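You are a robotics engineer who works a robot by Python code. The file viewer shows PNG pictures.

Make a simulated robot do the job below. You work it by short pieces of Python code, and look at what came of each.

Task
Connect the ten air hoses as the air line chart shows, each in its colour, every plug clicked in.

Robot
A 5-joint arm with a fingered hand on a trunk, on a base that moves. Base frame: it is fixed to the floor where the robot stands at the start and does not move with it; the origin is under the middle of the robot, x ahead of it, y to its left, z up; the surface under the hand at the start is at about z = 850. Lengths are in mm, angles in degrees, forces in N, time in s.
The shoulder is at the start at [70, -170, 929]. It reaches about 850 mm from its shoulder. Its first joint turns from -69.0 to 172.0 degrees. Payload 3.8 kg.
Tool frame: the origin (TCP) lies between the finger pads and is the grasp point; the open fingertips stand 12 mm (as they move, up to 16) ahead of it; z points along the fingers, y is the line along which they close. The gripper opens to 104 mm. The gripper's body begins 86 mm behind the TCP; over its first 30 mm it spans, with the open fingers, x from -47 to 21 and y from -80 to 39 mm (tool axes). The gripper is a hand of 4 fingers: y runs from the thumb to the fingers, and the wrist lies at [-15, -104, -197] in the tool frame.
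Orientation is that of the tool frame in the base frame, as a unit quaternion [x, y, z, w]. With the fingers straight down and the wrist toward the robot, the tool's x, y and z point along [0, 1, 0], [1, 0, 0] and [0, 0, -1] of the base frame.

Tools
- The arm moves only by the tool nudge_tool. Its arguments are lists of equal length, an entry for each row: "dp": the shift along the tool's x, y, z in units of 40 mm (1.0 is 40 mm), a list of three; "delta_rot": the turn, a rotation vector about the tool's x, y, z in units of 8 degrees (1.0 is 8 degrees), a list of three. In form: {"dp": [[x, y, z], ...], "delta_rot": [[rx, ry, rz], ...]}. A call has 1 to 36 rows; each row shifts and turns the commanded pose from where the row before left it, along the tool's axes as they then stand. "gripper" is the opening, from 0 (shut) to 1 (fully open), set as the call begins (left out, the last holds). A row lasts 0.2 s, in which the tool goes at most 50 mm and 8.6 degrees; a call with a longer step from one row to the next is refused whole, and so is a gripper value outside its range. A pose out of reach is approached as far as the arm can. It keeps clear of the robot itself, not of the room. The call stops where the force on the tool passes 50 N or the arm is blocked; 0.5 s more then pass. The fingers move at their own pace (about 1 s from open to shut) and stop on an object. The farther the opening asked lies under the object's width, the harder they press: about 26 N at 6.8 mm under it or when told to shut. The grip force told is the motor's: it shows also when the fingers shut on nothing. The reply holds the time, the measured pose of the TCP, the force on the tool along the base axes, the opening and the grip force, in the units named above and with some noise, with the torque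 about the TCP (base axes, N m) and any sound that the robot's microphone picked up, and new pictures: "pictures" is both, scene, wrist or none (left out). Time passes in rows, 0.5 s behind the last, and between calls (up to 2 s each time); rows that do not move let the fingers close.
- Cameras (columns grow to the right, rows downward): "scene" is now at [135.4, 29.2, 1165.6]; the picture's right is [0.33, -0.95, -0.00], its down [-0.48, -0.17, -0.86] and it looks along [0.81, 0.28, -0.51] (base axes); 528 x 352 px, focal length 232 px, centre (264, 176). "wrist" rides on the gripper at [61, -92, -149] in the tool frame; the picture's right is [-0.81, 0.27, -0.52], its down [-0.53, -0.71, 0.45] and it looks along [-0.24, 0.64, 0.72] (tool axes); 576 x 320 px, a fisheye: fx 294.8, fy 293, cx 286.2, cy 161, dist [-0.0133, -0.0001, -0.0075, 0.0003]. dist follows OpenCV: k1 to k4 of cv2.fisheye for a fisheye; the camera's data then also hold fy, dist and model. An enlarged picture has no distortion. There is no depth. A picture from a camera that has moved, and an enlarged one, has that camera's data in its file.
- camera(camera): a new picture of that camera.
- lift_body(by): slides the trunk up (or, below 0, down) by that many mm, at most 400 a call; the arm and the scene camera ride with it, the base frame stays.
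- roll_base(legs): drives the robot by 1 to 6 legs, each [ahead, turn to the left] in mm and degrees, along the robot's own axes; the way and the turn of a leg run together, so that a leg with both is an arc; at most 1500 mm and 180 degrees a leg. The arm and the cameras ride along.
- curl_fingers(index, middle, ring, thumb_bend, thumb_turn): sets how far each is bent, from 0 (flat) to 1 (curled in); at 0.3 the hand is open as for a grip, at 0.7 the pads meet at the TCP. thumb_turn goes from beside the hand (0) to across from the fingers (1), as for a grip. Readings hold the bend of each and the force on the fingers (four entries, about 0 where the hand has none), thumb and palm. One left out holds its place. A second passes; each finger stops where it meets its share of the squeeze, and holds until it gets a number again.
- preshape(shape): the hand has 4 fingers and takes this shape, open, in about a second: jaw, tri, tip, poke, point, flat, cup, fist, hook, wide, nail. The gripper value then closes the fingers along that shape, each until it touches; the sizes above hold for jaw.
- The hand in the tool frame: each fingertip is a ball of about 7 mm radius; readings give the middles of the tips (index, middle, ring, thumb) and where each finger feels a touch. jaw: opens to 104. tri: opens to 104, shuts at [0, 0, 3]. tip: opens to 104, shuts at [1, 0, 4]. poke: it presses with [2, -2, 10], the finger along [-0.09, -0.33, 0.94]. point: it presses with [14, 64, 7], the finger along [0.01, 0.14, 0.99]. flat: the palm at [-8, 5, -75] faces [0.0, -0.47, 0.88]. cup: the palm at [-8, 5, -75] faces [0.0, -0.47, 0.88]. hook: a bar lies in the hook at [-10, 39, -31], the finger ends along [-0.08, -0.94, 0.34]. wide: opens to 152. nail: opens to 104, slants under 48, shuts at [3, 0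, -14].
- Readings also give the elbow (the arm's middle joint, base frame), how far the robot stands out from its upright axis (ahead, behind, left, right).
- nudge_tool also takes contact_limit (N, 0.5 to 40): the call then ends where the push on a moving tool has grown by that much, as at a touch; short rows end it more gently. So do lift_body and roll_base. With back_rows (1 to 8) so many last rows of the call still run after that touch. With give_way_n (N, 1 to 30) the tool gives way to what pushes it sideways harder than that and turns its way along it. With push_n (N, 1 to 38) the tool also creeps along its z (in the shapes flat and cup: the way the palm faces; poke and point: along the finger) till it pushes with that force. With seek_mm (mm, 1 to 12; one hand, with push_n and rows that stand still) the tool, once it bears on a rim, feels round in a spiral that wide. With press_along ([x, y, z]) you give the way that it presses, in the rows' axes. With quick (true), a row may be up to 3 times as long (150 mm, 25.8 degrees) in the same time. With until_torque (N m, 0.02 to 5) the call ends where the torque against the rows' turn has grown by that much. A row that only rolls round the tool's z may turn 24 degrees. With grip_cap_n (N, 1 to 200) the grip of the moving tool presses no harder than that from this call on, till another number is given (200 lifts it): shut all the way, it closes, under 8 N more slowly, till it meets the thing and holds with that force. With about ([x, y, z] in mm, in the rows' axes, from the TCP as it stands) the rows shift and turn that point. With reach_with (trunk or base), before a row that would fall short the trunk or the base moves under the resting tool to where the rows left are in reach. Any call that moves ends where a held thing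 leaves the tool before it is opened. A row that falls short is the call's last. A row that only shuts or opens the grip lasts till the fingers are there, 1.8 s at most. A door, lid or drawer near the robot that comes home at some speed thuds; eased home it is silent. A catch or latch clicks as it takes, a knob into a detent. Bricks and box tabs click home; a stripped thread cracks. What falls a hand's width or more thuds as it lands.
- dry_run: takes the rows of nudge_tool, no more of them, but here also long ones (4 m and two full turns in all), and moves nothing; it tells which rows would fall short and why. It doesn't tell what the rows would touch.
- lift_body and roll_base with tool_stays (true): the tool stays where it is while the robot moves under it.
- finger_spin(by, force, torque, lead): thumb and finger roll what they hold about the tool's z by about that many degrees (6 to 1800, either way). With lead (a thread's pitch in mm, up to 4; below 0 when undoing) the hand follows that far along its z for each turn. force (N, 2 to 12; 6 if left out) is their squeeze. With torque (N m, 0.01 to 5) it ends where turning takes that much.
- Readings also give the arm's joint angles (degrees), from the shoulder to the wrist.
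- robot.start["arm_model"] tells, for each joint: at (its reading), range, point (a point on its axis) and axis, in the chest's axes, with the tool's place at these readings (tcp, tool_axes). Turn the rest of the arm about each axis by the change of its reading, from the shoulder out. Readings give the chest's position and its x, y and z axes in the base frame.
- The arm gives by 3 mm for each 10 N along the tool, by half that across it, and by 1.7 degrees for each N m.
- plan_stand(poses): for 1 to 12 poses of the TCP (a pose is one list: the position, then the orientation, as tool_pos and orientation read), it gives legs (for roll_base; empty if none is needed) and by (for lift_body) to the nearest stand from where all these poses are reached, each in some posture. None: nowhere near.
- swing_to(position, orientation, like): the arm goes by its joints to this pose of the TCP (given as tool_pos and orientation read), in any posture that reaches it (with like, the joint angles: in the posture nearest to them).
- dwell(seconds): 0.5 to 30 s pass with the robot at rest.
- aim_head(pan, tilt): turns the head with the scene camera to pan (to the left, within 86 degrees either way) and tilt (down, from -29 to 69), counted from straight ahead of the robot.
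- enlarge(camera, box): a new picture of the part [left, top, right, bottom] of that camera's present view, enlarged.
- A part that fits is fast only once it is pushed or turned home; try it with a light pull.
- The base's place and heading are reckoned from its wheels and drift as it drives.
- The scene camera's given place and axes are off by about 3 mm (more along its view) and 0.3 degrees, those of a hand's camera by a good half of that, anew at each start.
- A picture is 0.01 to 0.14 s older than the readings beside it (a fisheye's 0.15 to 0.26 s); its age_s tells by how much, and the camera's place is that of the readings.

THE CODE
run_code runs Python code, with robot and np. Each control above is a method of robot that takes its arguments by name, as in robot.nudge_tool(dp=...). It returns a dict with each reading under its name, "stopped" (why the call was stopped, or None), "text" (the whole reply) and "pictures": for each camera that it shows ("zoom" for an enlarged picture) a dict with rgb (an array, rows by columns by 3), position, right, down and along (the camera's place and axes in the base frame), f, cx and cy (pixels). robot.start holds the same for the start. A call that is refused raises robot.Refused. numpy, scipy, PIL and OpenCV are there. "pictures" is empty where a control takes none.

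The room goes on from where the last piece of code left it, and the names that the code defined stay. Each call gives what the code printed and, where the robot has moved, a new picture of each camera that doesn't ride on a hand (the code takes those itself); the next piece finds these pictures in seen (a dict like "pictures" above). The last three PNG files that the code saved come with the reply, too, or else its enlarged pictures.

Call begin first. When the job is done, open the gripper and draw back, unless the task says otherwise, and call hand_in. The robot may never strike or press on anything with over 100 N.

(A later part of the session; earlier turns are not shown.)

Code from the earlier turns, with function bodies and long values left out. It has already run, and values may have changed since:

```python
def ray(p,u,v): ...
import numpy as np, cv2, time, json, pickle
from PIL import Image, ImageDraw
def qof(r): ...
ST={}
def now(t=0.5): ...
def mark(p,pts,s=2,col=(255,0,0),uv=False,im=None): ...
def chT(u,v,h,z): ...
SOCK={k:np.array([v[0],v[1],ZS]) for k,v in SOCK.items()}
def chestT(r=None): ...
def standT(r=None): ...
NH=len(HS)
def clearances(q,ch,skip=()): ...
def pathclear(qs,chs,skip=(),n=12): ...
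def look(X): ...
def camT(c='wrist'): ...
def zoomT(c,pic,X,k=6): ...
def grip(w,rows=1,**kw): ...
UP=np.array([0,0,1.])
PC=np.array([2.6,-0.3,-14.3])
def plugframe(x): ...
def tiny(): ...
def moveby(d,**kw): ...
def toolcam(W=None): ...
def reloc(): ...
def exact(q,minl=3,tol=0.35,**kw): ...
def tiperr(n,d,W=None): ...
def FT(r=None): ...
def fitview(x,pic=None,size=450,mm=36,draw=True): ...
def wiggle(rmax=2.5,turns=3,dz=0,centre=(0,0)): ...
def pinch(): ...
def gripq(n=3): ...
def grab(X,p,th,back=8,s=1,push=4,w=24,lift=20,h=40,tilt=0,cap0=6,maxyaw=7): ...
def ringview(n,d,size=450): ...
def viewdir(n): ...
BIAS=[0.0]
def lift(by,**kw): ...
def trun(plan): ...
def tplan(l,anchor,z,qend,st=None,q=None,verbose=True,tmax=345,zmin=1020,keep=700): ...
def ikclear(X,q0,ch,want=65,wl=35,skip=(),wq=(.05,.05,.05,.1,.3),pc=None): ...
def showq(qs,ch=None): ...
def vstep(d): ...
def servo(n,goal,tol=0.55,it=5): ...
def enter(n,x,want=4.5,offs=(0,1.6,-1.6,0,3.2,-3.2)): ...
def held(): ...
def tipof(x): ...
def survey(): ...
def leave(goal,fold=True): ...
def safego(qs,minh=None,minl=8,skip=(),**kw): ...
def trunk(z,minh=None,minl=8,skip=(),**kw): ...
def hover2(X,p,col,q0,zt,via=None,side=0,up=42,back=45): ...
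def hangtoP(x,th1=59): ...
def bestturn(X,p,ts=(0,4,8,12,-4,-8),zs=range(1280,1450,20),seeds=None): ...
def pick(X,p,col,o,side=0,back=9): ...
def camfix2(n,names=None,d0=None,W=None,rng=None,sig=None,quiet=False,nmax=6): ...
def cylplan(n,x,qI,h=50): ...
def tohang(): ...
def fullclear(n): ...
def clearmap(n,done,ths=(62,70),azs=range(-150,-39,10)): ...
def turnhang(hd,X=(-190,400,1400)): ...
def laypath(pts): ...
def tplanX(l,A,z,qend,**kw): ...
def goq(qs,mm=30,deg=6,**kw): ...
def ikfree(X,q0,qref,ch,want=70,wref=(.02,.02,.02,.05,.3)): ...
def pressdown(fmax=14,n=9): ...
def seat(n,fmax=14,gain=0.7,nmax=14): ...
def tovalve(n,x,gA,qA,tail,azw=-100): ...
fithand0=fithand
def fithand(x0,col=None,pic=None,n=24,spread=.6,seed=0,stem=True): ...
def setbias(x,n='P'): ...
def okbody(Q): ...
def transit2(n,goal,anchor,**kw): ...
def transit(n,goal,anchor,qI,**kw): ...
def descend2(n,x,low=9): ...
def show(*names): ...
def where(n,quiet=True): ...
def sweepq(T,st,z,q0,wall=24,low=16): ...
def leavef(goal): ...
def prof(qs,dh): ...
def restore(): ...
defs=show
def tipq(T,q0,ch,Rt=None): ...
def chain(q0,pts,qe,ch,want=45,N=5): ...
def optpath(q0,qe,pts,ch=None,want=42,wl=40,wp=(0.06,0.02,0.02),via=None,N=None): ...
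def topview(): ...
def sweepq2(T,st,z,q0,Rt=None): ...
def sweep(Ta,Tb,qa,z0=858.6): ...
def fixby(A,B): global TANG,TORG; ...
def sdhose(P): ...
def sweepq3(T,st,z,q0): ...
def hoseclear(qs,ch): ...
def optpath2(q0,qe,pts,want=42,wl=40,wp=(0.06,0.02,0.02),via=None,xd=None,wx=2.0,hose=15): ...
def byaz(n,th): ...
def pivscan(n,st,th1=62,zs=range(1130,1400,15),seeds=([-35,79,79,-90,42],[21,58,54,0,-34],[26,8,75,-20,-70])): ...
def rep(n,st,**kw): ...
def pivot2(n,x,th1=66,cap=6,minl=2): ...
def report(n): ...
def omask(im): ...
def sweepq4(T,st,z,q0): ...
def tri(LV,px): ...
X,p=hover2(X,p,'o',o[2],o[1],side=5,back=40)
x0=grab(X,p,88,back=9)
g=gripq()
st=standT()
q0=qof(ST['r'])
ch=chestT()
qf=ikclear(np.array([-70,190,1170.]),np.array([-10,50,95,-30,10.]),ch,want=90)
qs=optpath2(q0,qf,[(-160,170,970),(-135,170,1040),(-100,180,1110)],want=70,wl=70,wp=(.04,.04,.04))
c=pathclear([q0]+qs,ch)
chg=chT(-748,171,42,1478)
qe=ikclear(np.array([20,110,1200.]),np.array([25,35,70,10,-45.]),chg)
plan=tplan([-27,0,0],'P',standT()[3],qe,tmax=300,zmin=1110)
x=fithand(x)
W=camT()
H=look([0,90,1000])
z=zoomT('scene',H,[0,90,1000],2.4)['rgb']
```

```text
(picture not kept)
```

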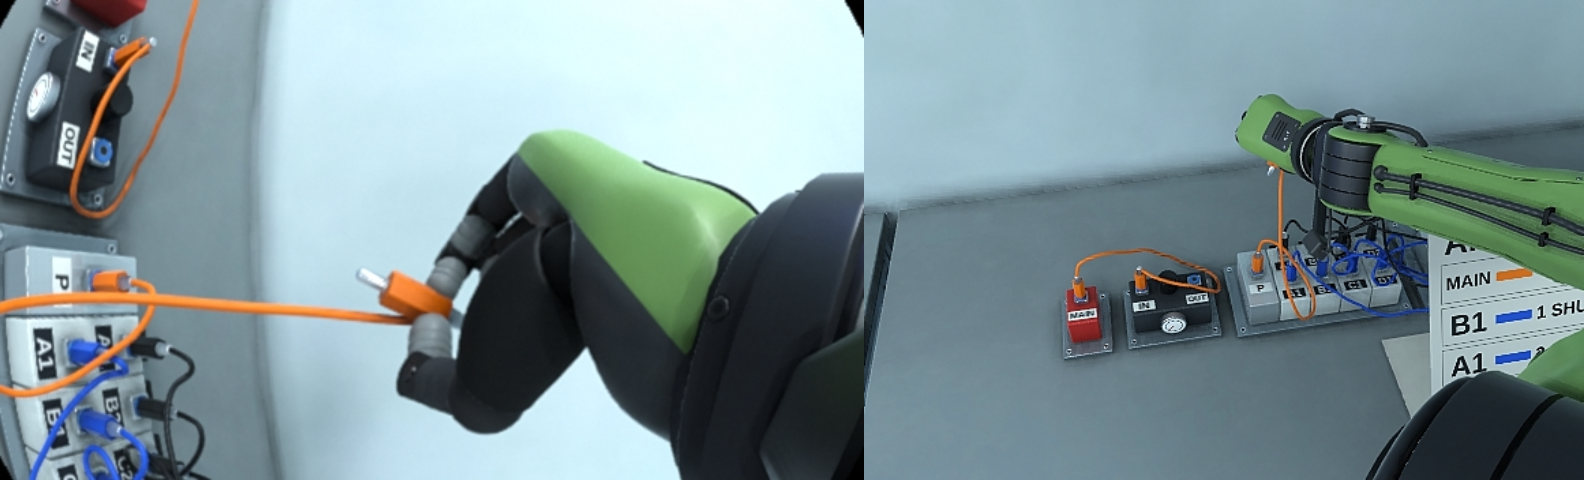

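```python
tiny()
st=standT(); o=pivscan('OUT',st,zs=range(1350,1395,8),seeds=([8,34,50,27,-53],),th1=68); c,zO,Ls,bc=o; qO=Ls[0,:5]; print('cost %.2f z %d'%(c,zO),qO.round(),Ls[-1,:5].round(),Ls[:,5].round(),'hard %.0f'%Ls[:,6].min())
q0=qof(ST['r']); ch=chestT(); qs=optpath2(q0,qO,[(25,40,1190),(55,65,1235),(105,95,1205),(110,110,1140),(85,120,1085),(50,126,1050)],want=70,wl=70,wp=(.05,.04,.05),xd=np.array([0,0,-1.]),wx=1.0,hose=30); showq(qs); print(pathclear([q0]+qs,ch),hoseclear([q0]+qs,ch))
```

```text
cost 0.32 z 1390 [ 10.  34.  43.  35. -51.] [  4.  37.  63.   3. -34.] [11. 16. 17. 17. 15.] hard 80
[-12.  68.  92. -32.   3.] [  31.   43. 1187.] x [-0.39  0.2  -0.9 ] z [ 0.79 -0.43 -0.44] hard 139 low 233
[ -3.  65.  89. -27. -14.] [  62.   68. 1232.] x [-0.27  0.06 -0.96] z [ 0.89 -0.37 -0.27] hard 152 low 274
[ 10.  52.  74. -13. -26.] [ 101.   93. 1206.] x [-0.2   0.16 -0.97] z [ 0.92 -0.31 -0.24] hard 145 low 223
[ 15.  43.  61.  -4. -36.] [ 106.  108. 1142.] x [-0.22  0.15 -0.96] z [ 0.92 -0.3  -0.25] hard 126 low 168
[ 14.  39.  54.   7. -42.] [  83.  120. 1086.] x [-0.21  0.1  -0.97] z [ 0.94 -0.24 -0.22] hard 111 low 130
[ 11.  37.  49.  21. -46.] [  50.  128. 1049.] x [-0.15  0.08 -0.99] z [ 0.98 -0.13 -0.16] hard 98 low 103
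[ 10.  34.  43.  35. -51.] [  20.  130. 1028.] x [-0.07  0.07 -1.  ] z [ 1.   -0.04 -0.07] hard 87 low 83
(np.float64(87.2), np.float64(82.6), np.float64(143.6)) 28
at 4832 s; hardest press of base, trunk or arm so far: 42 N; pictures: t.png
```

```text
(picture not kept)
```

```python
tiny()
r=safego(qs[:4],mm=10,deg=3,contact_limit=3); print(r['stopped']); held(); now(1); print(FT().round(1),gripq())
W=camT(); H=look([40,90,1000]); z=zoomT('scene',H,[40,90,1000],2.8)['rgb']
Image.fromarray(np.hstack([cv2.resize(W['rgb'],(864,480)),cv2.resize(z,(720,480))])).save('a.png')
```

```text
None
[ 0.1 -0.2  0.3] (0.4, 12.9, 25.9)
at 4846 s; hardest press of base, trunk or arm so far: 42 N; pictures: scene, t.png, a.png
```

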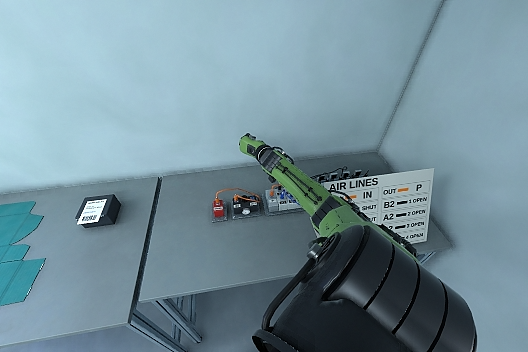

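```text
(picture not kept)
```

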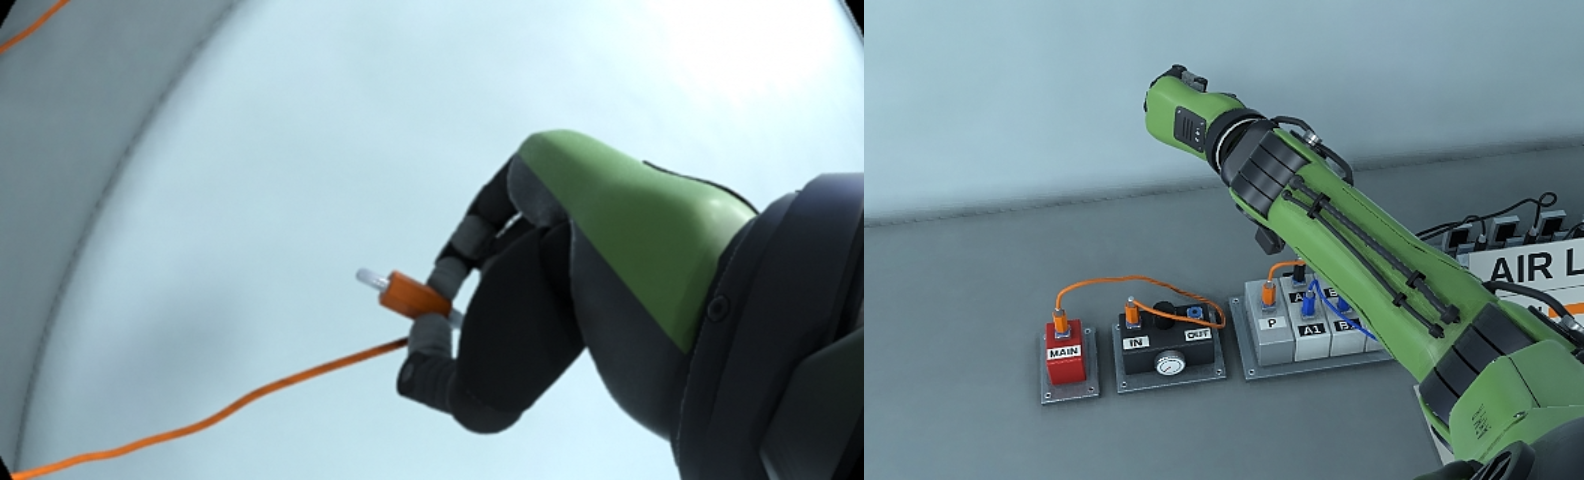

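```python
tiny()
n='OUT'; r=safego(qs[4:],mm=10,deg=3); held(); now(1); x=fithand(x); ST['tip']=tipof(x); ST['d']=camfix2(n); print(FT().round(1),gripq(),None if ST['d'] is None else tiperr(n,ST['d'],ST['W']))
W=camT(); H=look([40,90,950]); z=zoomT('scene',H,[40,90,950],3.5)['rgb']
Image.fromarray(np.hstack([cv2.resize(np.array(mark(W,[SOCK[n]],2)),(864,480)),cv2.resize(z,(720,480))])).save('a.png')
```

```text
inhand th=-86.7 yaw=-3.6 roll=-24 tip=[ 36.3  -3.6 -11.7] (+-0.0) score=0.39 axis-mid=[-0.   0.2  1.1] grip at -9.0
fix [ 1.4 -2.9 -0.5] OUT:0.54/0.0
[ 0.1 -0.3 -0. ] (0.1, 12.6, 26.1) (array([ 3.8 , -2.81, 84.48]), array([ 0.  ,  0.01, -1.  ]))
at 4855 s; hardest press of base, trunk or arm so far: 42 N; pictures: scene, t.png, a.png
```

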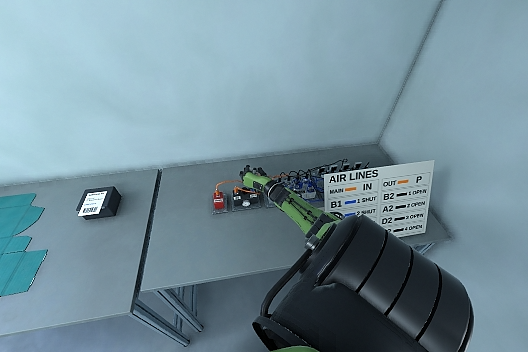

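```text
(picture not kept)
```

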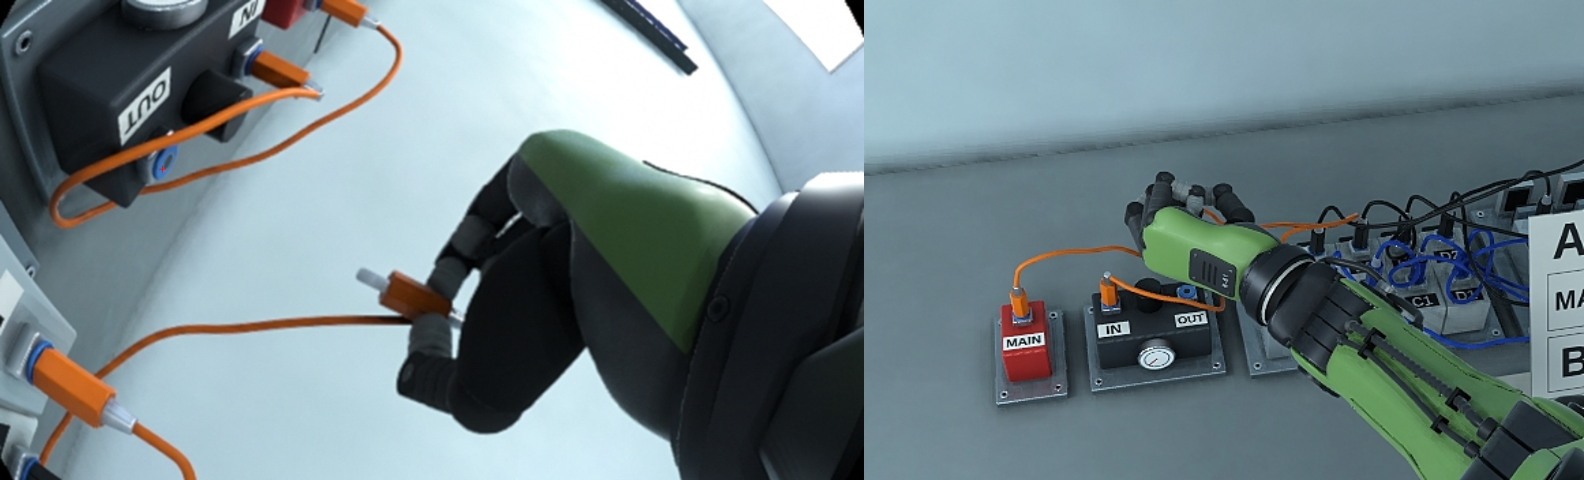

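```python
tiny()
e=where(n); exact(moveby(-e*[1,1,0]),mm=12); now(); e=where(n,False); print(e.round(1))
trunk(standT()[3]-e[2]+45,minl=2,skip=[n]); now(); e=where(n,False); print(e.round(1)); i0=ringview(n,ST['d'],450)
r=lift(-e[2]+10,contact_limit=3); now(); x=fithand(x,n=10,spread=0.3); ST['tip']=tipof(x); e=where(n,False); print(r['stopped'],e.round(1),'lean',np.degrees(-tiperr(n,ST['d'])[1][:2]).round(1),FT().round(1)); fullclear(n)
W=camT(); Image.fromarray(np.hstack([cv2.resize(W['rgb'],(720,400)),cv2.resize(i0,(400,400)),ringview(n,ST['d'],400)])).save('a.png')
```

```text
fix [ 0.8 -1.4 -0.4] OUT:0.52/0.0
[-1.8  0.2 84.2]
no rings
[-1.2 -0.3 44.8]
inhand th=-86.4 yaw=-3.2 roll=-24 tip=[ 36.2  -3.4 -11.5] (+-0.0) score=0.38 axis-mid=[-0.1  0.1  1.1] grip at -9.0
no rings
None [-2.4  1.4  9.9] lean [ 0.  -0.3] [ 0.   0.2 -0.2]
no rings
at depth: hard 81 [ 7 24  9 10 17 28 24 26 25 20 32 19 21 39 41 46 58 63 37 41 63  5 45] arm 54
at 4862 s; hardest press of base, trunk or arm so far: 42 N; pictures: scene, t.png, a.png
```

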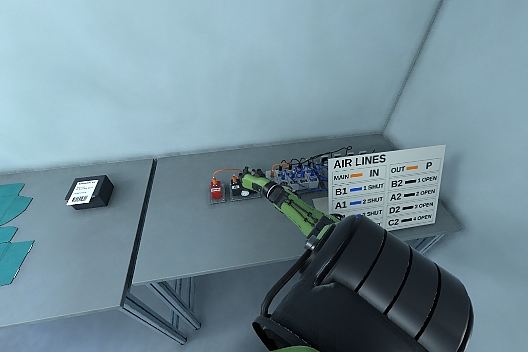

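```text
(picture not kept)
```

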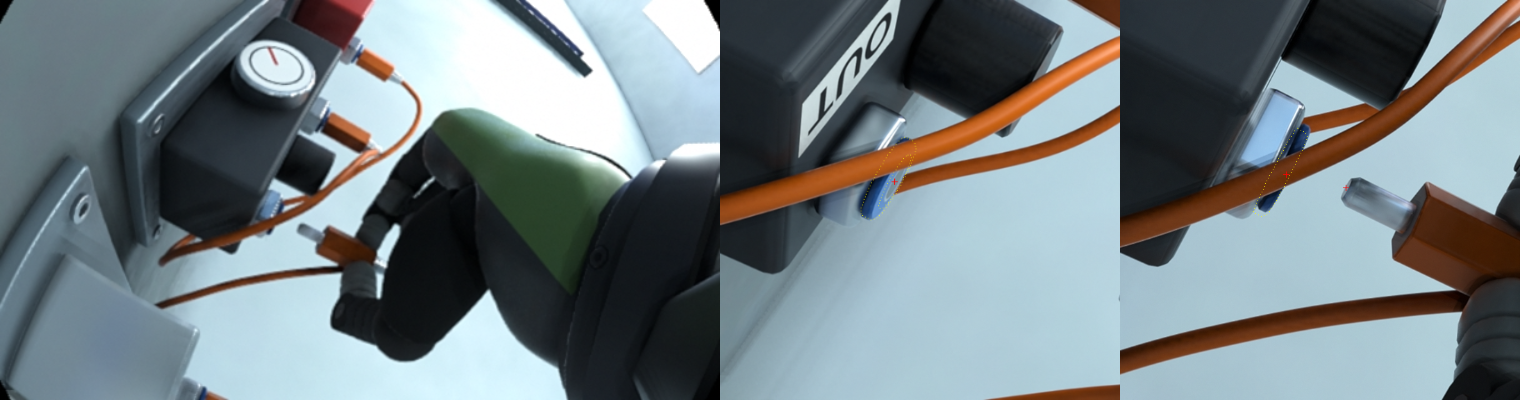

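```python
tiny()
defs('ringmatch','ringmask','blueness')
W=camT(); z=zoomT('wrist',W,SOCK[n]-ST['d']+6*UP,6); Image.fromarray(cv2.resize(z['rgb'],(1152,640))).save('a.png')
```

```text
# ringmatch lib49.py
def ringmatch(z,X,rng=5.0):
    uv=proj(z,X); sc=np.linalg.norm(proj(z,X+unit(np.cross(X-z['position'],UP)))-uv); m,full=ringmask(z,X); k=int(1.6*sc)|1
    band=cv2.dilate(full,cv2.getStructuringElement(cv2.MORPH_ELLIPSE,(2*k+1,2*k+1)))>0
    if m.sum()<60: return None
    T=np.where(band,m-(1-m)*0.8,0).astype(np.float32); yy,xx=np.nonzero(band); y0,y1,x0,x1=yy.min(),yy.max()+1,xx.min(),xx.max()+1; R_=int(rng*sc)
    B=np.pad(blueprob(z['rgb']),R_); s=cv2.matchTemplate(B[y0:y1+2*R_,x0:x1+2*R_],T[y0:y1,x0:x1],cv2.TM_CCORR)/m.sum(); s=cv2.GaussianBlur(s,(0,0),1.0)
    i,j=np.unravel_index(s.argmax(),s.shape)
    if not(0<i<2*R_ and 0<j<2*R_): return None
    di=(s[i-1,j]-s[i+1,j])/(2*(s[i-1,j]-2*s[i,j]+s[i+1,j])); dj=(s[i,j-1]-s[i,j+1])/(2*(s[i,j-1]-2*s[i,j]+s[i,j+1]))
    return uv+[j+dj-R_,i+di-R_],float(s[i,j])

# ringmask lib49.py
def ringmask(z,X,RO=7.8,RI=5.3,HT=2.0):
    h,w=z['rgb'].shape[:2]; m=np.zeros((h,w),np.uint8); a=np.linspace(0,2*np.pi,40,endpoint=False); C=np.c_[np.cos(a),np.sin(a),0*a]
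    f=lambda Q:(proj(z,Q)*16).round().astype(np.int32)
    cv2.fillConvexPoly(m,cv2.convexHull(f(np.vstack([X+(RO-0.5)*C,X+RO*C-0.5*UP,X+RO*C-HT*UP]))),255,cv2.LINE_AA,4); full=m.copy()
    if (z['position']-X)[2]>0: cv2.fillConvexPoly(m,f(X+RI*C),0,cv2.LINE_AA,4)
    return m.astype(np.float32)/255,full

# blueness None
at 4862 s; hardest press of base, trunk or arm so far: 42 N; pictures: t.png, a.png
```

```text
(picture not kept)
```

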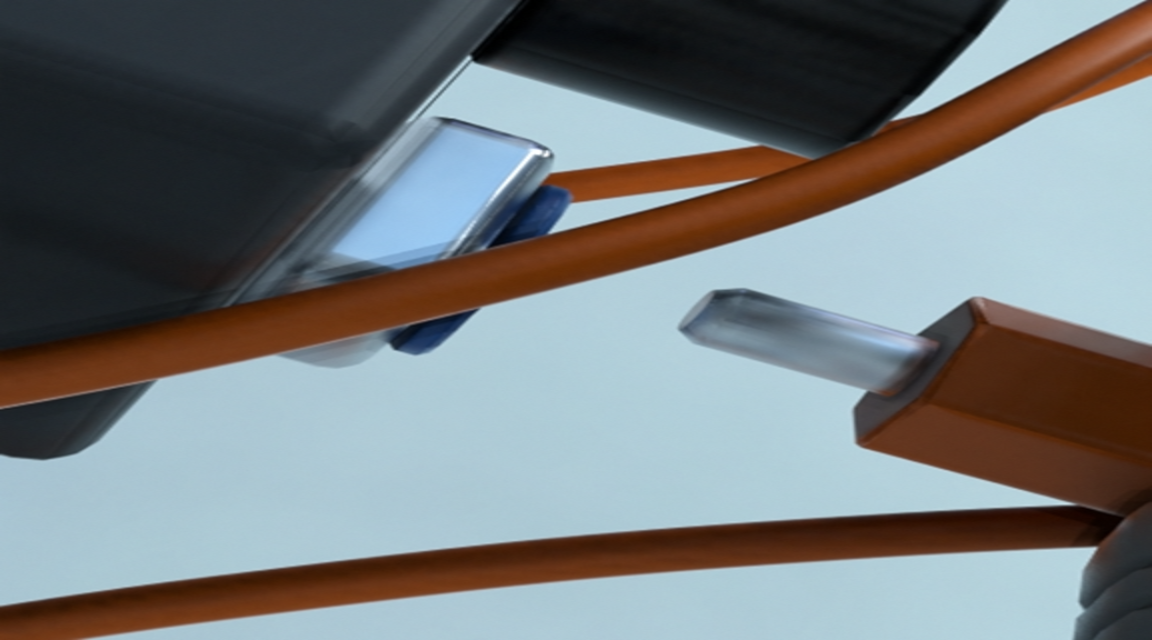

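```python
tiny()
o_,r_=ray(z,496/2,275.5/2); s=SOCK[n]-ST['d']; foot=o_+r_*((s-o_)@r_); print('shift',(foot-s).round(2))
e1=ray(z,571/2,197/2)[1]; e2=ray(z,421/2,354/2)[1]; print('ring width %.1f'%(np.linalg.norm(e1-e2)*((s-o_)@r_)))
ST['d']=SOCK[n]-foot; ST['freeze']=True; print(ST['d'].round(1),where(n).round(1)); BIAS[0]=-0.7
try:
    x=enter(n,x)
finally:
    x=fithand(x,n=8,spread=0.3,stem=False); ST['tip']=tipof(x); report(n); print(gripq(),ST['r']['finger forces'])
    W=camT(); z=zoomT('wrist',W,SOCK[n]-ST['d']+10*UP,5); Image.fromarray(np.hstack([cv2.resize(W['rgb'],(792,440)),cv2.resize(z['rgb'],(792,440))])).save('a.png')
```

```text
shift [-5.44  8.76 -4.86]
ring width 10.4
[  6.2 -10.2   4.4] [ 3.  -7.4 14.7]
enter 0 [-0.5  0.   4.3] -1.5:13.3 at along 1.8 side -0.9
inhand th=-84.8 yaw=-5.3 roll=-25 tip=[ 35.4  -4.2 -10.3] (+-2.6) score=0.30 axis-mid=[-0.1  0.2  1.1] grip at -7.9
enter 1.6 [1.6 0.1 2.1] -2.8:9.0 at along 1.5 side -0.1
inhand th=-86.2 yaw=-2.3 roll=-24 tip=[ 35.9  -2.8 -11.5] (+-0.0) score=0.35 axis-mid=[-0.   0.4  0.8] grip at -8.4
enter -1.6 [-2.5 -1.1  2.1] -1.2:10.0 at along -2.1 side -0.8
inhand th=-80.2 yaw=4.5 roll=-11 tip=[35.2  1.  -7.7] (+-3.7) score=0.33 axis-mid=[-0.2  0.3  1.1] grip at -7.6
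enter 0 [0.7 0.2 4.6] 1.2:10.0 at along -0.6 side 2.6
inhand th=-88.3 yaw=-7.2 roll=21 tip=[ 37.   -5.6 -15.8] (+-0.4) score=0.15 axis-mid=[-0.  -0.7 -1.8] grip at -10.3
enter 3.2 [2.5 1.5 2.3] 1.2:-0.2 2.1:0.1 3.7:0.3 7.0:0.8 at along 5.2 side -0.1
inhand th=-76.1 yaw=-2.5 roll=-24 tip=[34.5 -2.2 -8.7] (+-0.9) score=0.14 axis-mid=[ 0.4 -0.2 -1.6] grip at -8.1
tip [11.5  5.5 -4.9] lean [-9.8 -0.1] grip [ 5.9  5.4 27.6] view [0.87 0.49 0.  ] [0.  0.6 0.8] nob 0
(0.6, 12.0, 25.8) [23.3, 0.1, 0.1, 0.0, 24.2, 0.0]
at 4900 s; hardest press of base, trunk or arm so far: 42 N; pictures: scene, t.png, a.png
```

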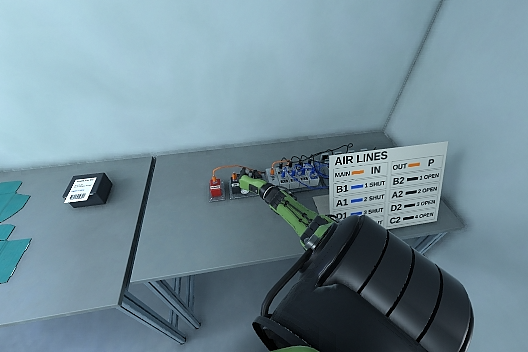

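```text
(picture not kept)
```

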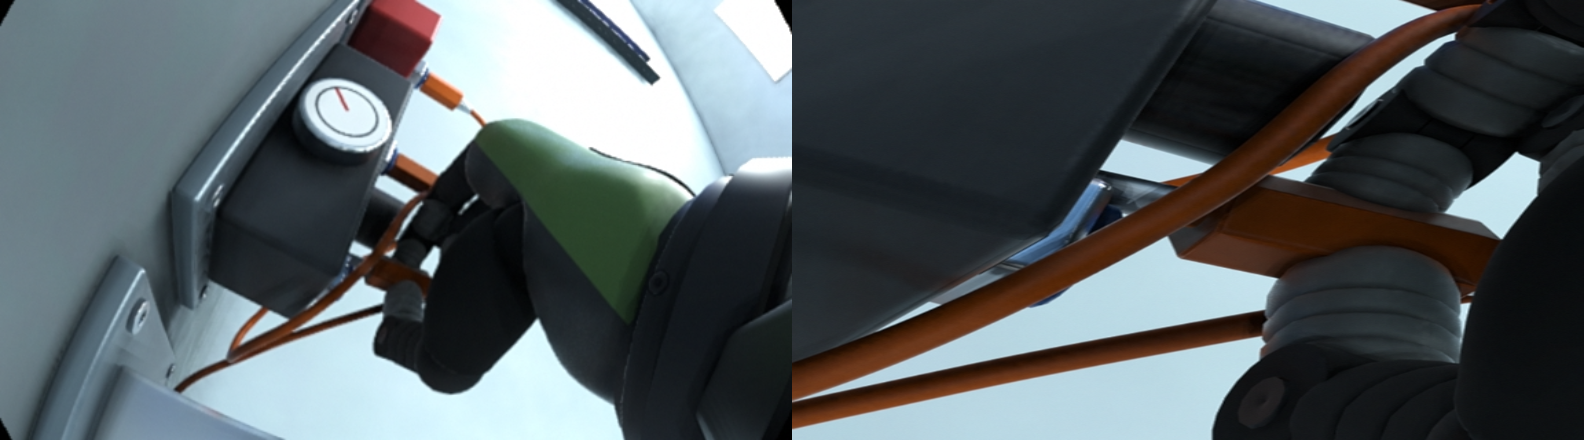

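```python
tiny()
lift(22); now(1); ST['d']=np.array([0.8,-1.4,-0.4]); x=np.array(x); x=fithand(x,n=30); ST['tip']=tipof(x); report(n); print(gripq())
W=camT(); z=zoomT('wrist',W,SOCK[n]-ST['d']+6*UP,6); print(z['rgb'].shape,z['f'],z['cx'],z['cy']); defs('zoomT')
Image.fromarray(np.hstack([np.array(mark(z,[SOCK[n]-ST['d']],2)),cv2.resize(fitview(x),(z['rgb'].shape[0]*2,z['rgb'].shape[0]*2))])).save('a.png')
```

```text
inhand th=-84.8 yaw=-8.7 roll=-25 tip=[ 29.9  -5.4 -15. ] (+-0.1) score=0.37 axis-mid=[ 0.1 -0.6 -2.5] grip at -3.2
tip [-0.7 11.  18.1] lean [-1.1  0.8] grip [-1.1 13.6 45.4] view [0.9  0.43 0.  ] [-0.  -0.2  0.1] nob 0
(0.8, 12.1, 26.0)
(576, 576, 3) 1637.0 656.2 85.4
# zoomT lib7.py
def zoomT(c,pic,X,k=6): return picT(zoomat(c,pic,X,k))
at 4905 s; hardest press of base, trunk or arm so far: 42 N; pictures: scene, t.png
```

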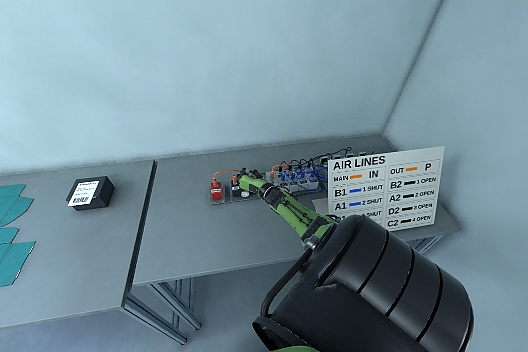

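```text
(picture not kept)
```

```python
tiny()
x=fithand(x,n=30,seed=1); ST['tip']=tipof(x); print(now()['touch'],ST['r']['fingertips'])
Image.fromarray(np.hstack([np.array(mark(z,[SOCK[n]-ST['d']],1)),cv2.resize(fitview(x),(576,576))])).save('a.png')
```

```text
inhand th=-84.8 yaw=-8.8 roll=-25 tip=[ 29.9  -5.5 -15.1] (+-0.0) score=0.37 axis-mid=[ 0.1 -0.6 -2.6] grip at -3.3
[[3.9, 6.9, -13.6], None, None, [1.5, -4.4, -15.7]] [[3.8, 7.5, -14.1], [-8.1, -3.0, -57.8], [-26.0, -4.1, -64.8], [0.4, -8.5, -16.0]]
at 4906 s; hardest press of base, trunk or arm so far: 42 N; pictures: scene, t.png, a.png
```

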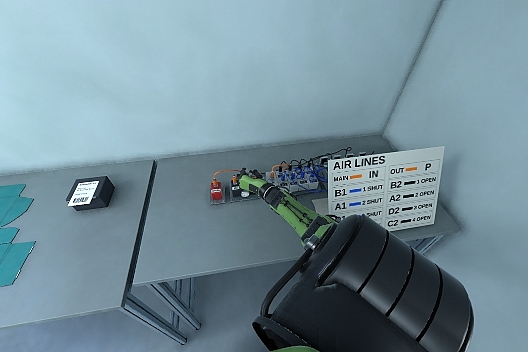

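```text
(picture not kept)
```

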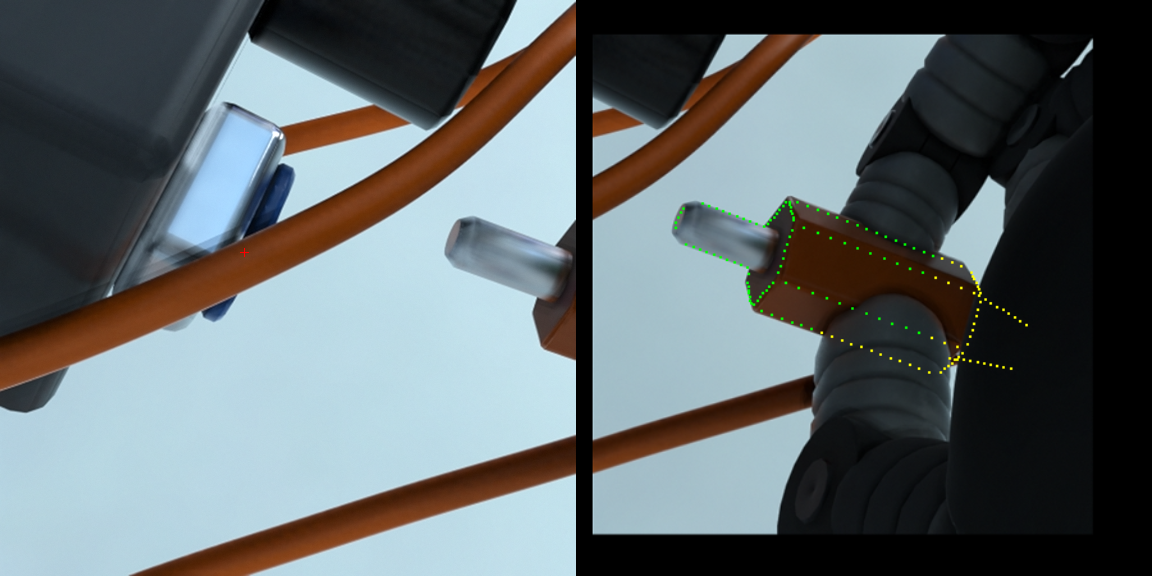

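```python
tiny()
def handfix(z,a,b,n):
    c=(np.array(a,float)+b)/2; o_,r_=ray(z,*c); s=SOCK[n]-ST['d']; k=(s-o_)@r_; foot=o_+r_*k; w=np.linalg.norm(ray(z,*a)[1]-ray(z,*b)[1])*k
    print('shift',(foot-s).round(2),'ring width %.1f'%w); assert np.linalg.norm(foot-s)<3.5 and 13.5<w<16.5; ST['d']=SOCK[n]-foot; print('d',ST['d'].round(1))
handfix(z,(296,170),(219,321),n); report(n)
st=standT(); o=pivscan('OUT',st,zs=range(1366,1400,8),seeds=([10,34,43,35,-51],),th1=66); c,zO,Ls,bc=o; print('cost %.2f z %d'%(c,zO),Ls[:,:5].round(),Ls[:,5].round(),Ls[:,9],'hard %.0f'%Ls[:,6].min())
for q_ in (Ls[0,:5],Ls[-1,:5]):
    for dz in (0,-7): print(dz,clearances(q_,chT(*st[:3],zO+dz),[n])[1][:NH].round())
```

```text
shift [-0.55  1.    0.81] ring width 15.6
d [ 1.3 -2.4 -1.2]
tip [-0.1 10.  17.3] lean [-1.2  0.8] grip [-0.5 12.6 44.6] view [0.9  0.44 0.  ] [-0.1 -0.2 -0.1] nob 0
cost 2.02 z 1390 [[ 10.  34.  42.  34. -51.]
 [  8.  35.  49.  25. -46.]
 [  6.  36.  54.  17. -42.]
 [  5.  36.  58.   9. -38.]
 [  5.  36.  62.   1. -34.]] [ 7.  9.  9. 10. 10.] [21.  2.  2.  2.  2.] hard 83
0 [ 7. 23.  9. 10. 15. 28. 25. 27. 26. 20. 31. 20. 22. 39. 42. 45. 56. 62. 36. 40. 63.  7. 46.]
-7 [ 0. 16.  2.  3. 10. 21. 19. 21. 20. 14. 25. 13. 16. 32. 36. 38. 50. 56. 30. 35. 58. -0. 39.]
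0 [ 7. 23. 10. 11. 22. 36. 27. 32. 35. 38. 51. 22. 24. 41. 46. 44. 58. 74. 53. 60. 88. 56. 93.]
-7 [-0. 16.  3.  9. 15. 31. 20. 25. 28. 32. 44. 16. 18. 36. 40. 40. 54. 68. 48. 54. 83. 49. 86.]
at 4906 s; hardest press of base, trunk or arm so far: 42 N; pictures: t.png
```

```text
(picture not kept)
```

```python
tiny()
a=viewdir(n); e=servo(n,a*(-0.7)+17*UP); vstep([0,0,-11]); e=servo(n,a*(-0.7)+5*UP); print(e.round(1),FT().round(1))
W=camT(); z=zoomT('wrist',W,SOCK[n]-ST['d']+6*UP,6); P,R=toolcam(W)
Image.fromarray(cv2.resize(np.array(mark(z,[SOCK[n]-ST['d'],P+R@ST['tip'][0],P+R@ST['tip'][0]-e[2]*UP],1)),(1152,1152))).save('a.png')
```

```text
[-2.6 -1.8  5.8] [ 0.3 -0.3 -0.2]
at 4912 s; hardest press of base, trunk or arm so far: 42 N; pictures: scene, t.png, a.png
```

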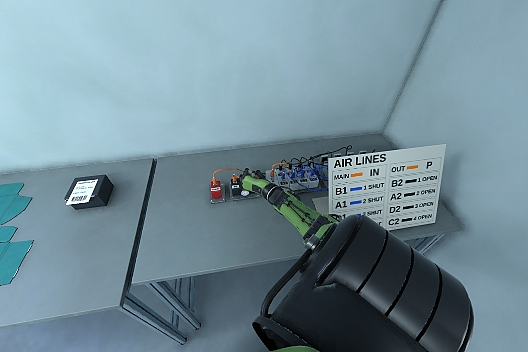

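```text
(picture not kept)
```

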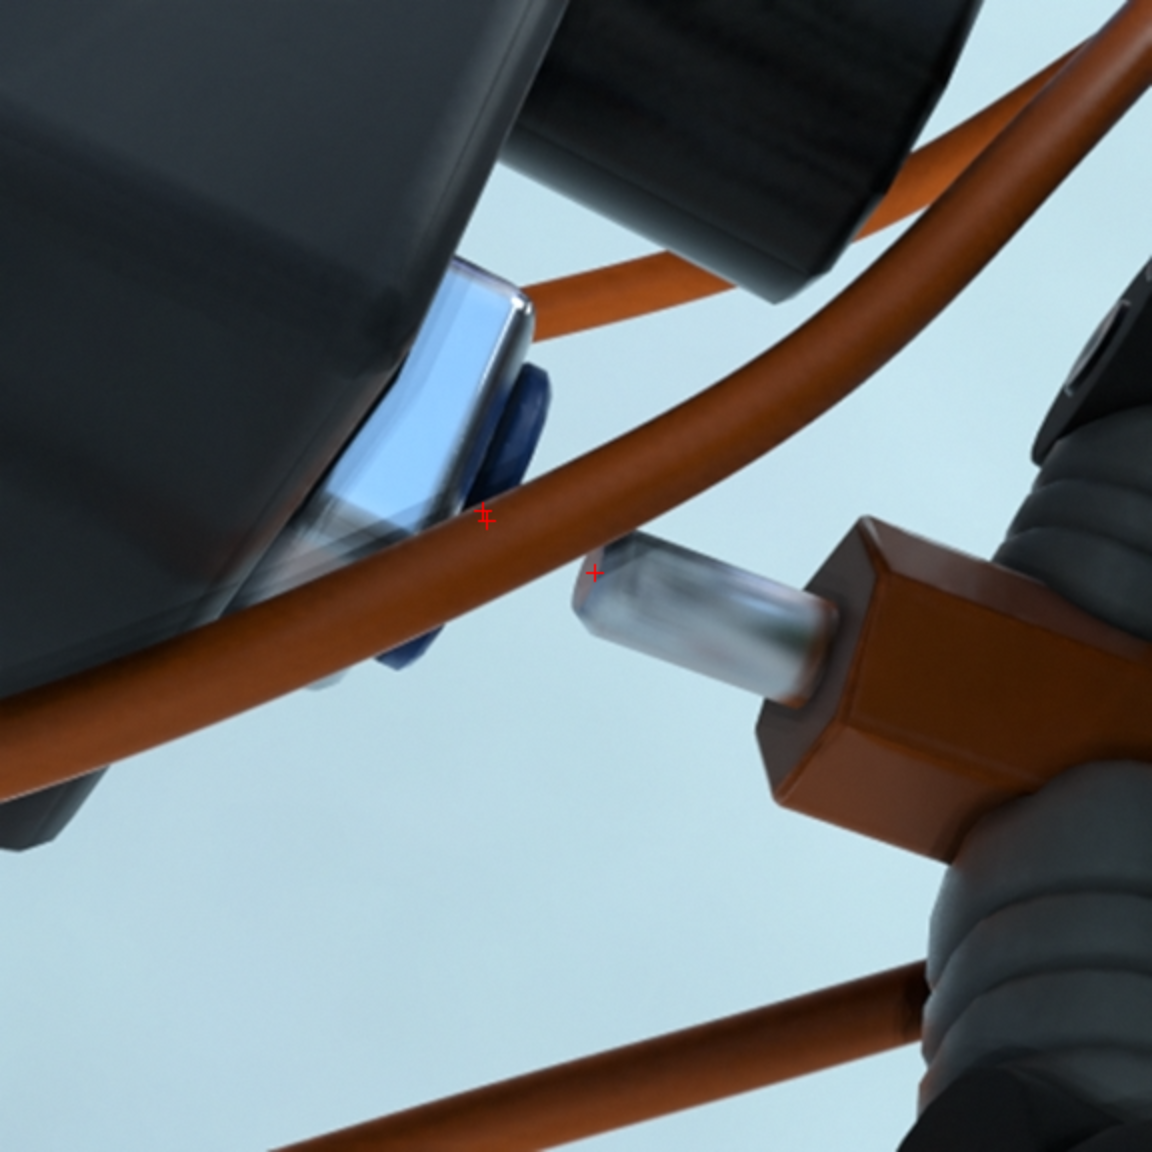

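```python
tiny()
def feel(n,offs,a):
    for k,off in enumerate(offs):
        e=servo(n,a*off+2.5*UP,it=6); log=[str(e.round(1))]
        for i in range(8):
            vstep([0,0,-1.5]); e=where(n); F=FT(); log.append(f'{-e[2]:.1f}:{F[2]:.1f}')
            if -e[2]>4.0 or F[2]>np.clip(2.5-1.2*e[2],2.5,6): break
        print('try',off,' '.join(log),'at along %.1f side %.1f'%(e@a,e@np.cross(a,UP)),F.round(1))
        if -e[2]>3.0: return True
        vstep([0,0,3.0+0.6*max(0,F[2])])
    return False
ok=feel(n,(-1.0,-2.6,0.8,-4.2),a); print(ok,gripq())
W=camT(); z=zoomT('wrist',W,SOCK[n]-ST['d']+8*UP,6); P,R=toolcam(W)
Image.fromarray(cv2.resize(np.array(mark(z,[SOCK[n]-ST['d'],P+R@ST['tip'][0]],1)),(800,800))).save('a.png')
```

```text
try -1.0 [ 1.4 -0.3  3.2] -1.9:0.1 0.9:0.0 0.8:0.8 2.3:2.4 3.4:3.7 3.1:5.1 5.5:7.0 at along 1.5 side -1.4 [-0.   1.2  7. ]
True (0.8, 12.4, 25.9)
at 4926 s; hardest press of base, trunk or arm so far: 42 N; pictures: scene, t.png, a.png
```

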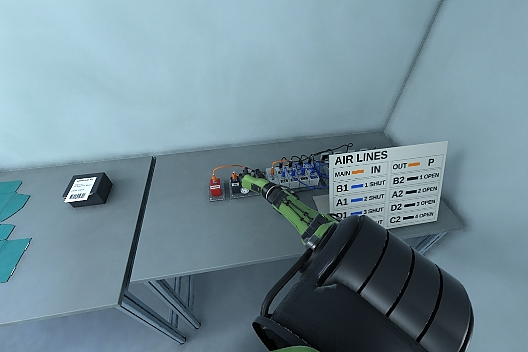

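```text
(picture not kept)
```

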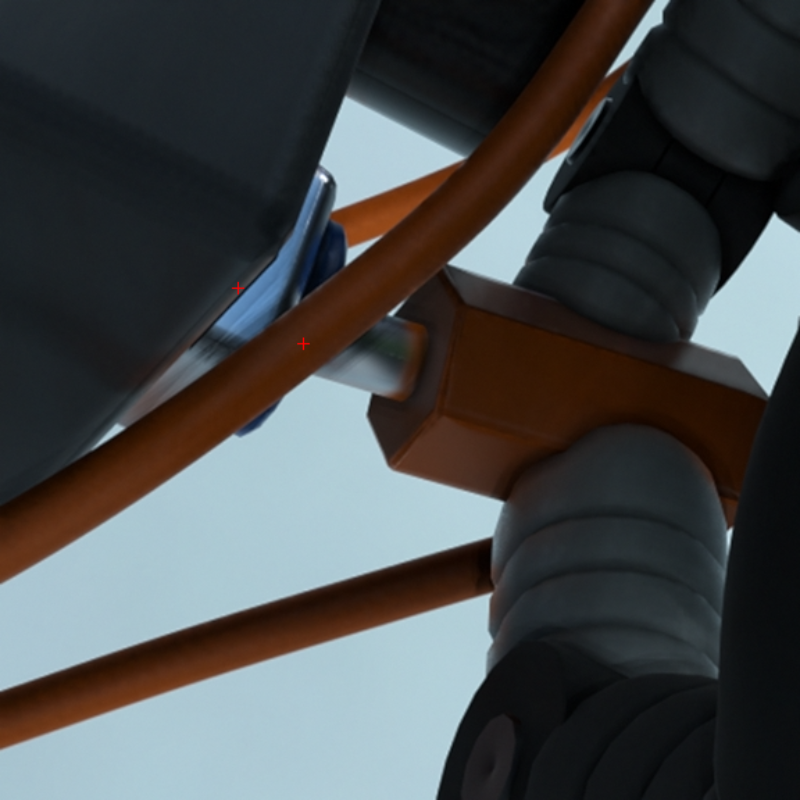

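```python
tiny()
print(now()['finger forces'],FT().round(1))
sn=wiggle(1.8,2,centre=tuple(-0.8*a[:2])); now(); print(sn,where(n).round(1),FT().round(1),gripq())
x=fithand(x,n=10,spread=0.3,stem=False); ST['tip']=tipof(x); report(n)
W=camT(); z=zoomT('wrist',W,SOCK[n]-ST['d']+8*UP,6); P,R=toolcam(W)
Image.fromarray(np.hstack([cv2.resize(np.array(mark(z,[SOCK[n]-ST['d'],P+R@ST['tip'][0]],1)),(700,700)),cv2.resize(fitview(x),(700,700))])).save('a.png')
```

```text
[22.5, 0.0, 0.1, 0.1, 22.9, 0.1] [0.2 1.8 6.6]
wiggle: sank 1.4 F [0.5 1.6 6.1] [] 
False [ 0.2  0.6 -5.7] [0.2 1.5 6. ] (1.1, 12.2, 26.0)
inhand th=-84.7 yaw=-11.4 roll=-20 tip=[ 27.8  -5.8 -14.3] (+-0.7) score=0.24 axis-mid=[ 0.  -0.3 -1. ] grip at -2.3
tip [-0.  -0.5 -4.1] lean [-1.4  0.5] grip [-0.4  3.2 22.5] view [0.88 0.48 0.  ] [0.4 1.5 6.3] nob 0
at 4935 s; hardest press of base, trunk or arm so far: 42 N; pictures: scene, t.png, a.png
```

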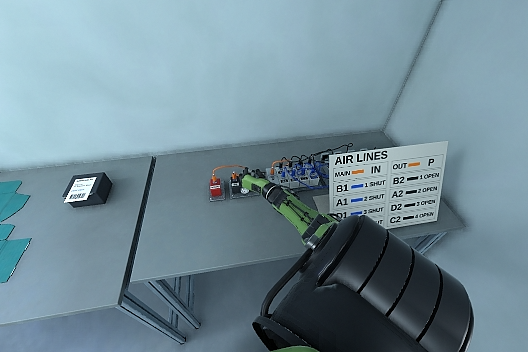

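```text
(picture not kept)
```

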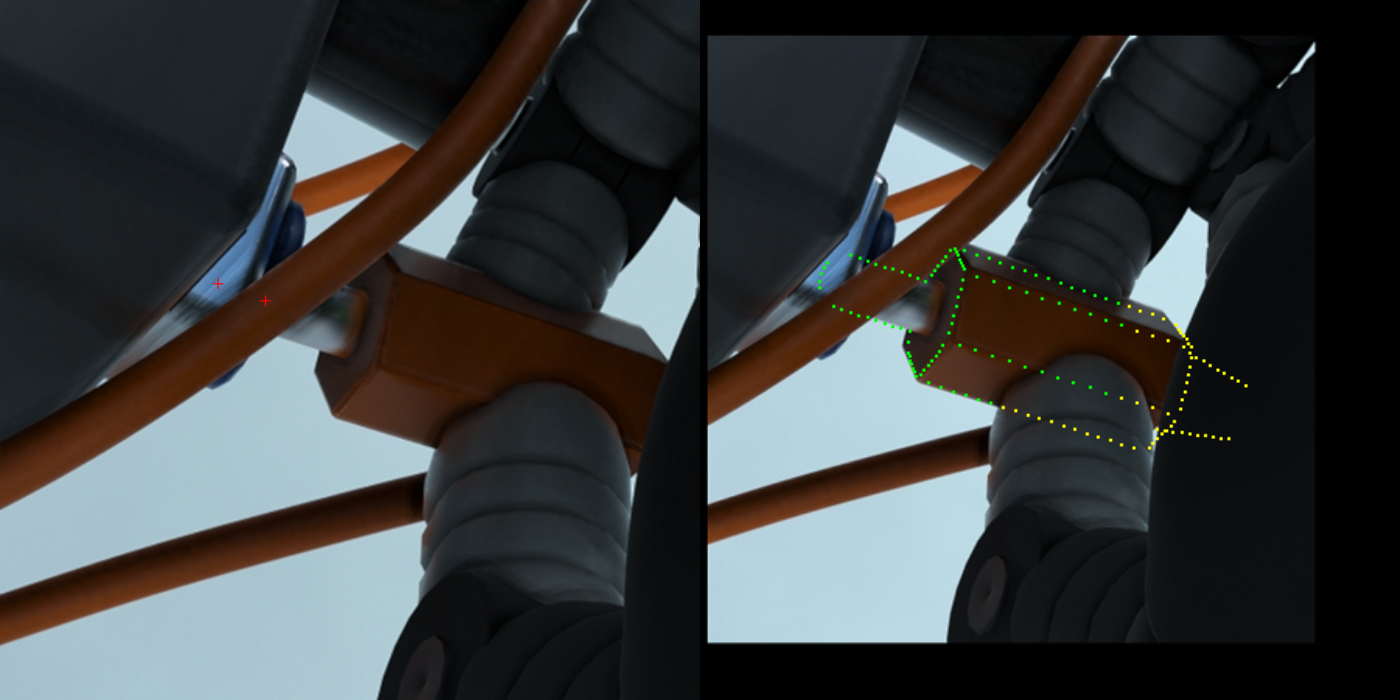

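```python
tiny()
r=now(1); print({k:r[k] for k in r if 'torque' in k or 'force' in k})
vstep([0,0,1.5]); r=now(1); print({k:r[k] for k in r if 'torque' in k or 'force' in k}); report(n)
x=pivot2(n,x,66,minl=0); report(n)
W=camT(); z=zoomT('wrist',W,SOCK[n]-ST['d']+10*UP,5); P,R=toolcam(W)
Image.fromarray(np.hstack([cv2.resize(np.array(mark(z,[SOCK[n]-ST['d'],P+R@ST['tip'][0]],1)),(700,700)),cv2.resize(fitview(x),(700,700))])).save('a.png')
```

```text
{'force': [-0.5, 1.3, 5.5], 'mean force': [0.5, 1.12, 6.09], 'ft_torque': [0.07, 0.1, -0.02], 'finger_force': 26.1, 'finger forces': [22.8, 0.0, 0.0, 0.0, 23.9, 0.0]}
{'force': [-0.3, 1.7, 3.6], 'mean force': [0.31, 1.42, 3.48], 'ft_torque': [0.06, 0.06, -0.04], 'finger_force': 26.3, 'finger forces': [23.2, 0.0, 0.0, 0.1, 24.1, 0.1]}
tip [ 0.8 -0.8 -2.9] lean [-1.2  0.6] grip [ 0.5  2.9 23.6] view [0.87 0.49 0.  ] [0.3 1.4 3.5] nob 0
pivot F [[0.9, 0.0, 5.2], [0.8, -1.1, 4.7], [1.8, -0.6, 4.0]]
inhand th=-64.9 yaw=-7.0 roll=-28 tip=[26.6 -5.  -5.3] (+-0.1) score=0.28 axis-mid=[ 1.2 -0.1 -2.5] grip at -0.4
(0.3, 11.1, 26.5)
tip [ 1.2 -0.6 -4.9] lean [-1.1  1. ] grip [ 1.   1.1 20.2] view [ 0.96  0.29 -0.  ] [ 2.1 -0.5  3.4] nob 0
at 4947 s; hardest press of base, trunk or arm so far: 42 N; pictures: scene, t.png, a.png
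```

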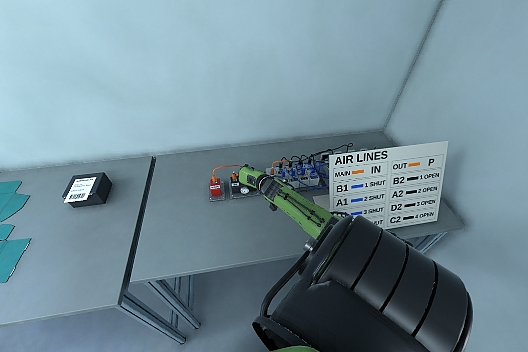

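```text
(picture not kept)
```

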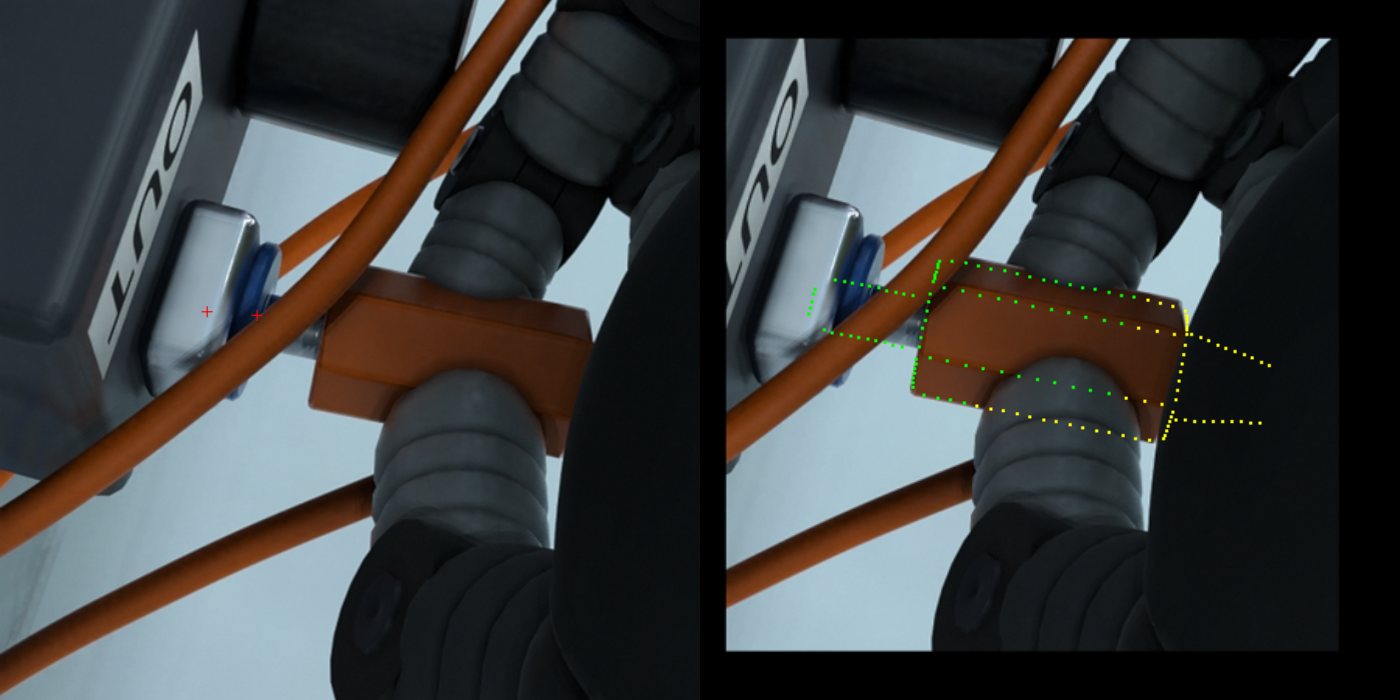

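```python
tiny()
P,R=toolcam(); Xp,pp,_,_=plugframe(x); Xw=P+R@Xp; pw=R@pp; print(Xw.round(1),pw.round(2))
grip(20,4,grip_cap_n=200); now(); lift(8.5); now(1); P,R=toolcam(); print((P+R@PC).round(1),FT().round(1),ST['r']['width'])
x1=np.array(x); x1[:3]=R.T@(Xw-P); x1=fithand0(x1,None,None,16,0.5,0,False); P,R=toolcam(); Xp,pp,_,_=plugframe(x1); print('plug now',(P+R@Xp).round(1),(R@pp).round(2))
g_=Xp+pp*((PC-Xp)@pp); print('axis - pinch (tool)',(g_-PC).round(1),'grip at %.1f'%((PC-Xp)@pp))
W=camT(); z=zoomT('wrist',W,SOCK[n]-ST['d']+16*UP,4.5)
Image.fromarray(np.hstack([cv2.resize(z['rgb'],(700,700)),cv2.resize(fitview(x1),(700,700))])).save('a.png')
```

```text
[ 19.4 131.9 931.1] [ 0.01 -0.07 -1.  ]
[ 18.7 131.5 939.2] [0.1 0.1 0.1] 19.9
inhand th=-70.6 yaw=-5.9 roll=25 tip=[34.6 -4.6 -2. ] (+-0.1) score=0.41 axis-mid=[-0.5 -0.4  1.2] grip at -9.1
plug now [ 18.5 130.3 929.5] [-0.09 -0.03 -1.  ]
axis - pinch (tool) [-0.4 -0.7  0.8] grip at -9.6
at 4952 s; hardest press of base, trunk or arm so far: 42 N; pictures: scene, t.png, a.png
```

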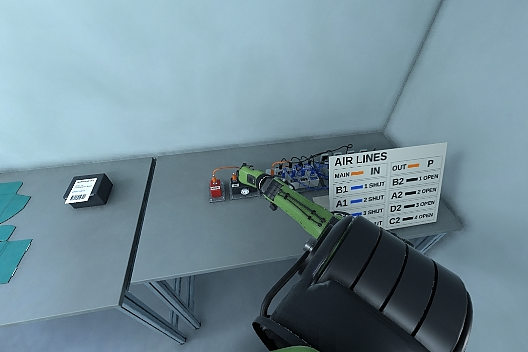

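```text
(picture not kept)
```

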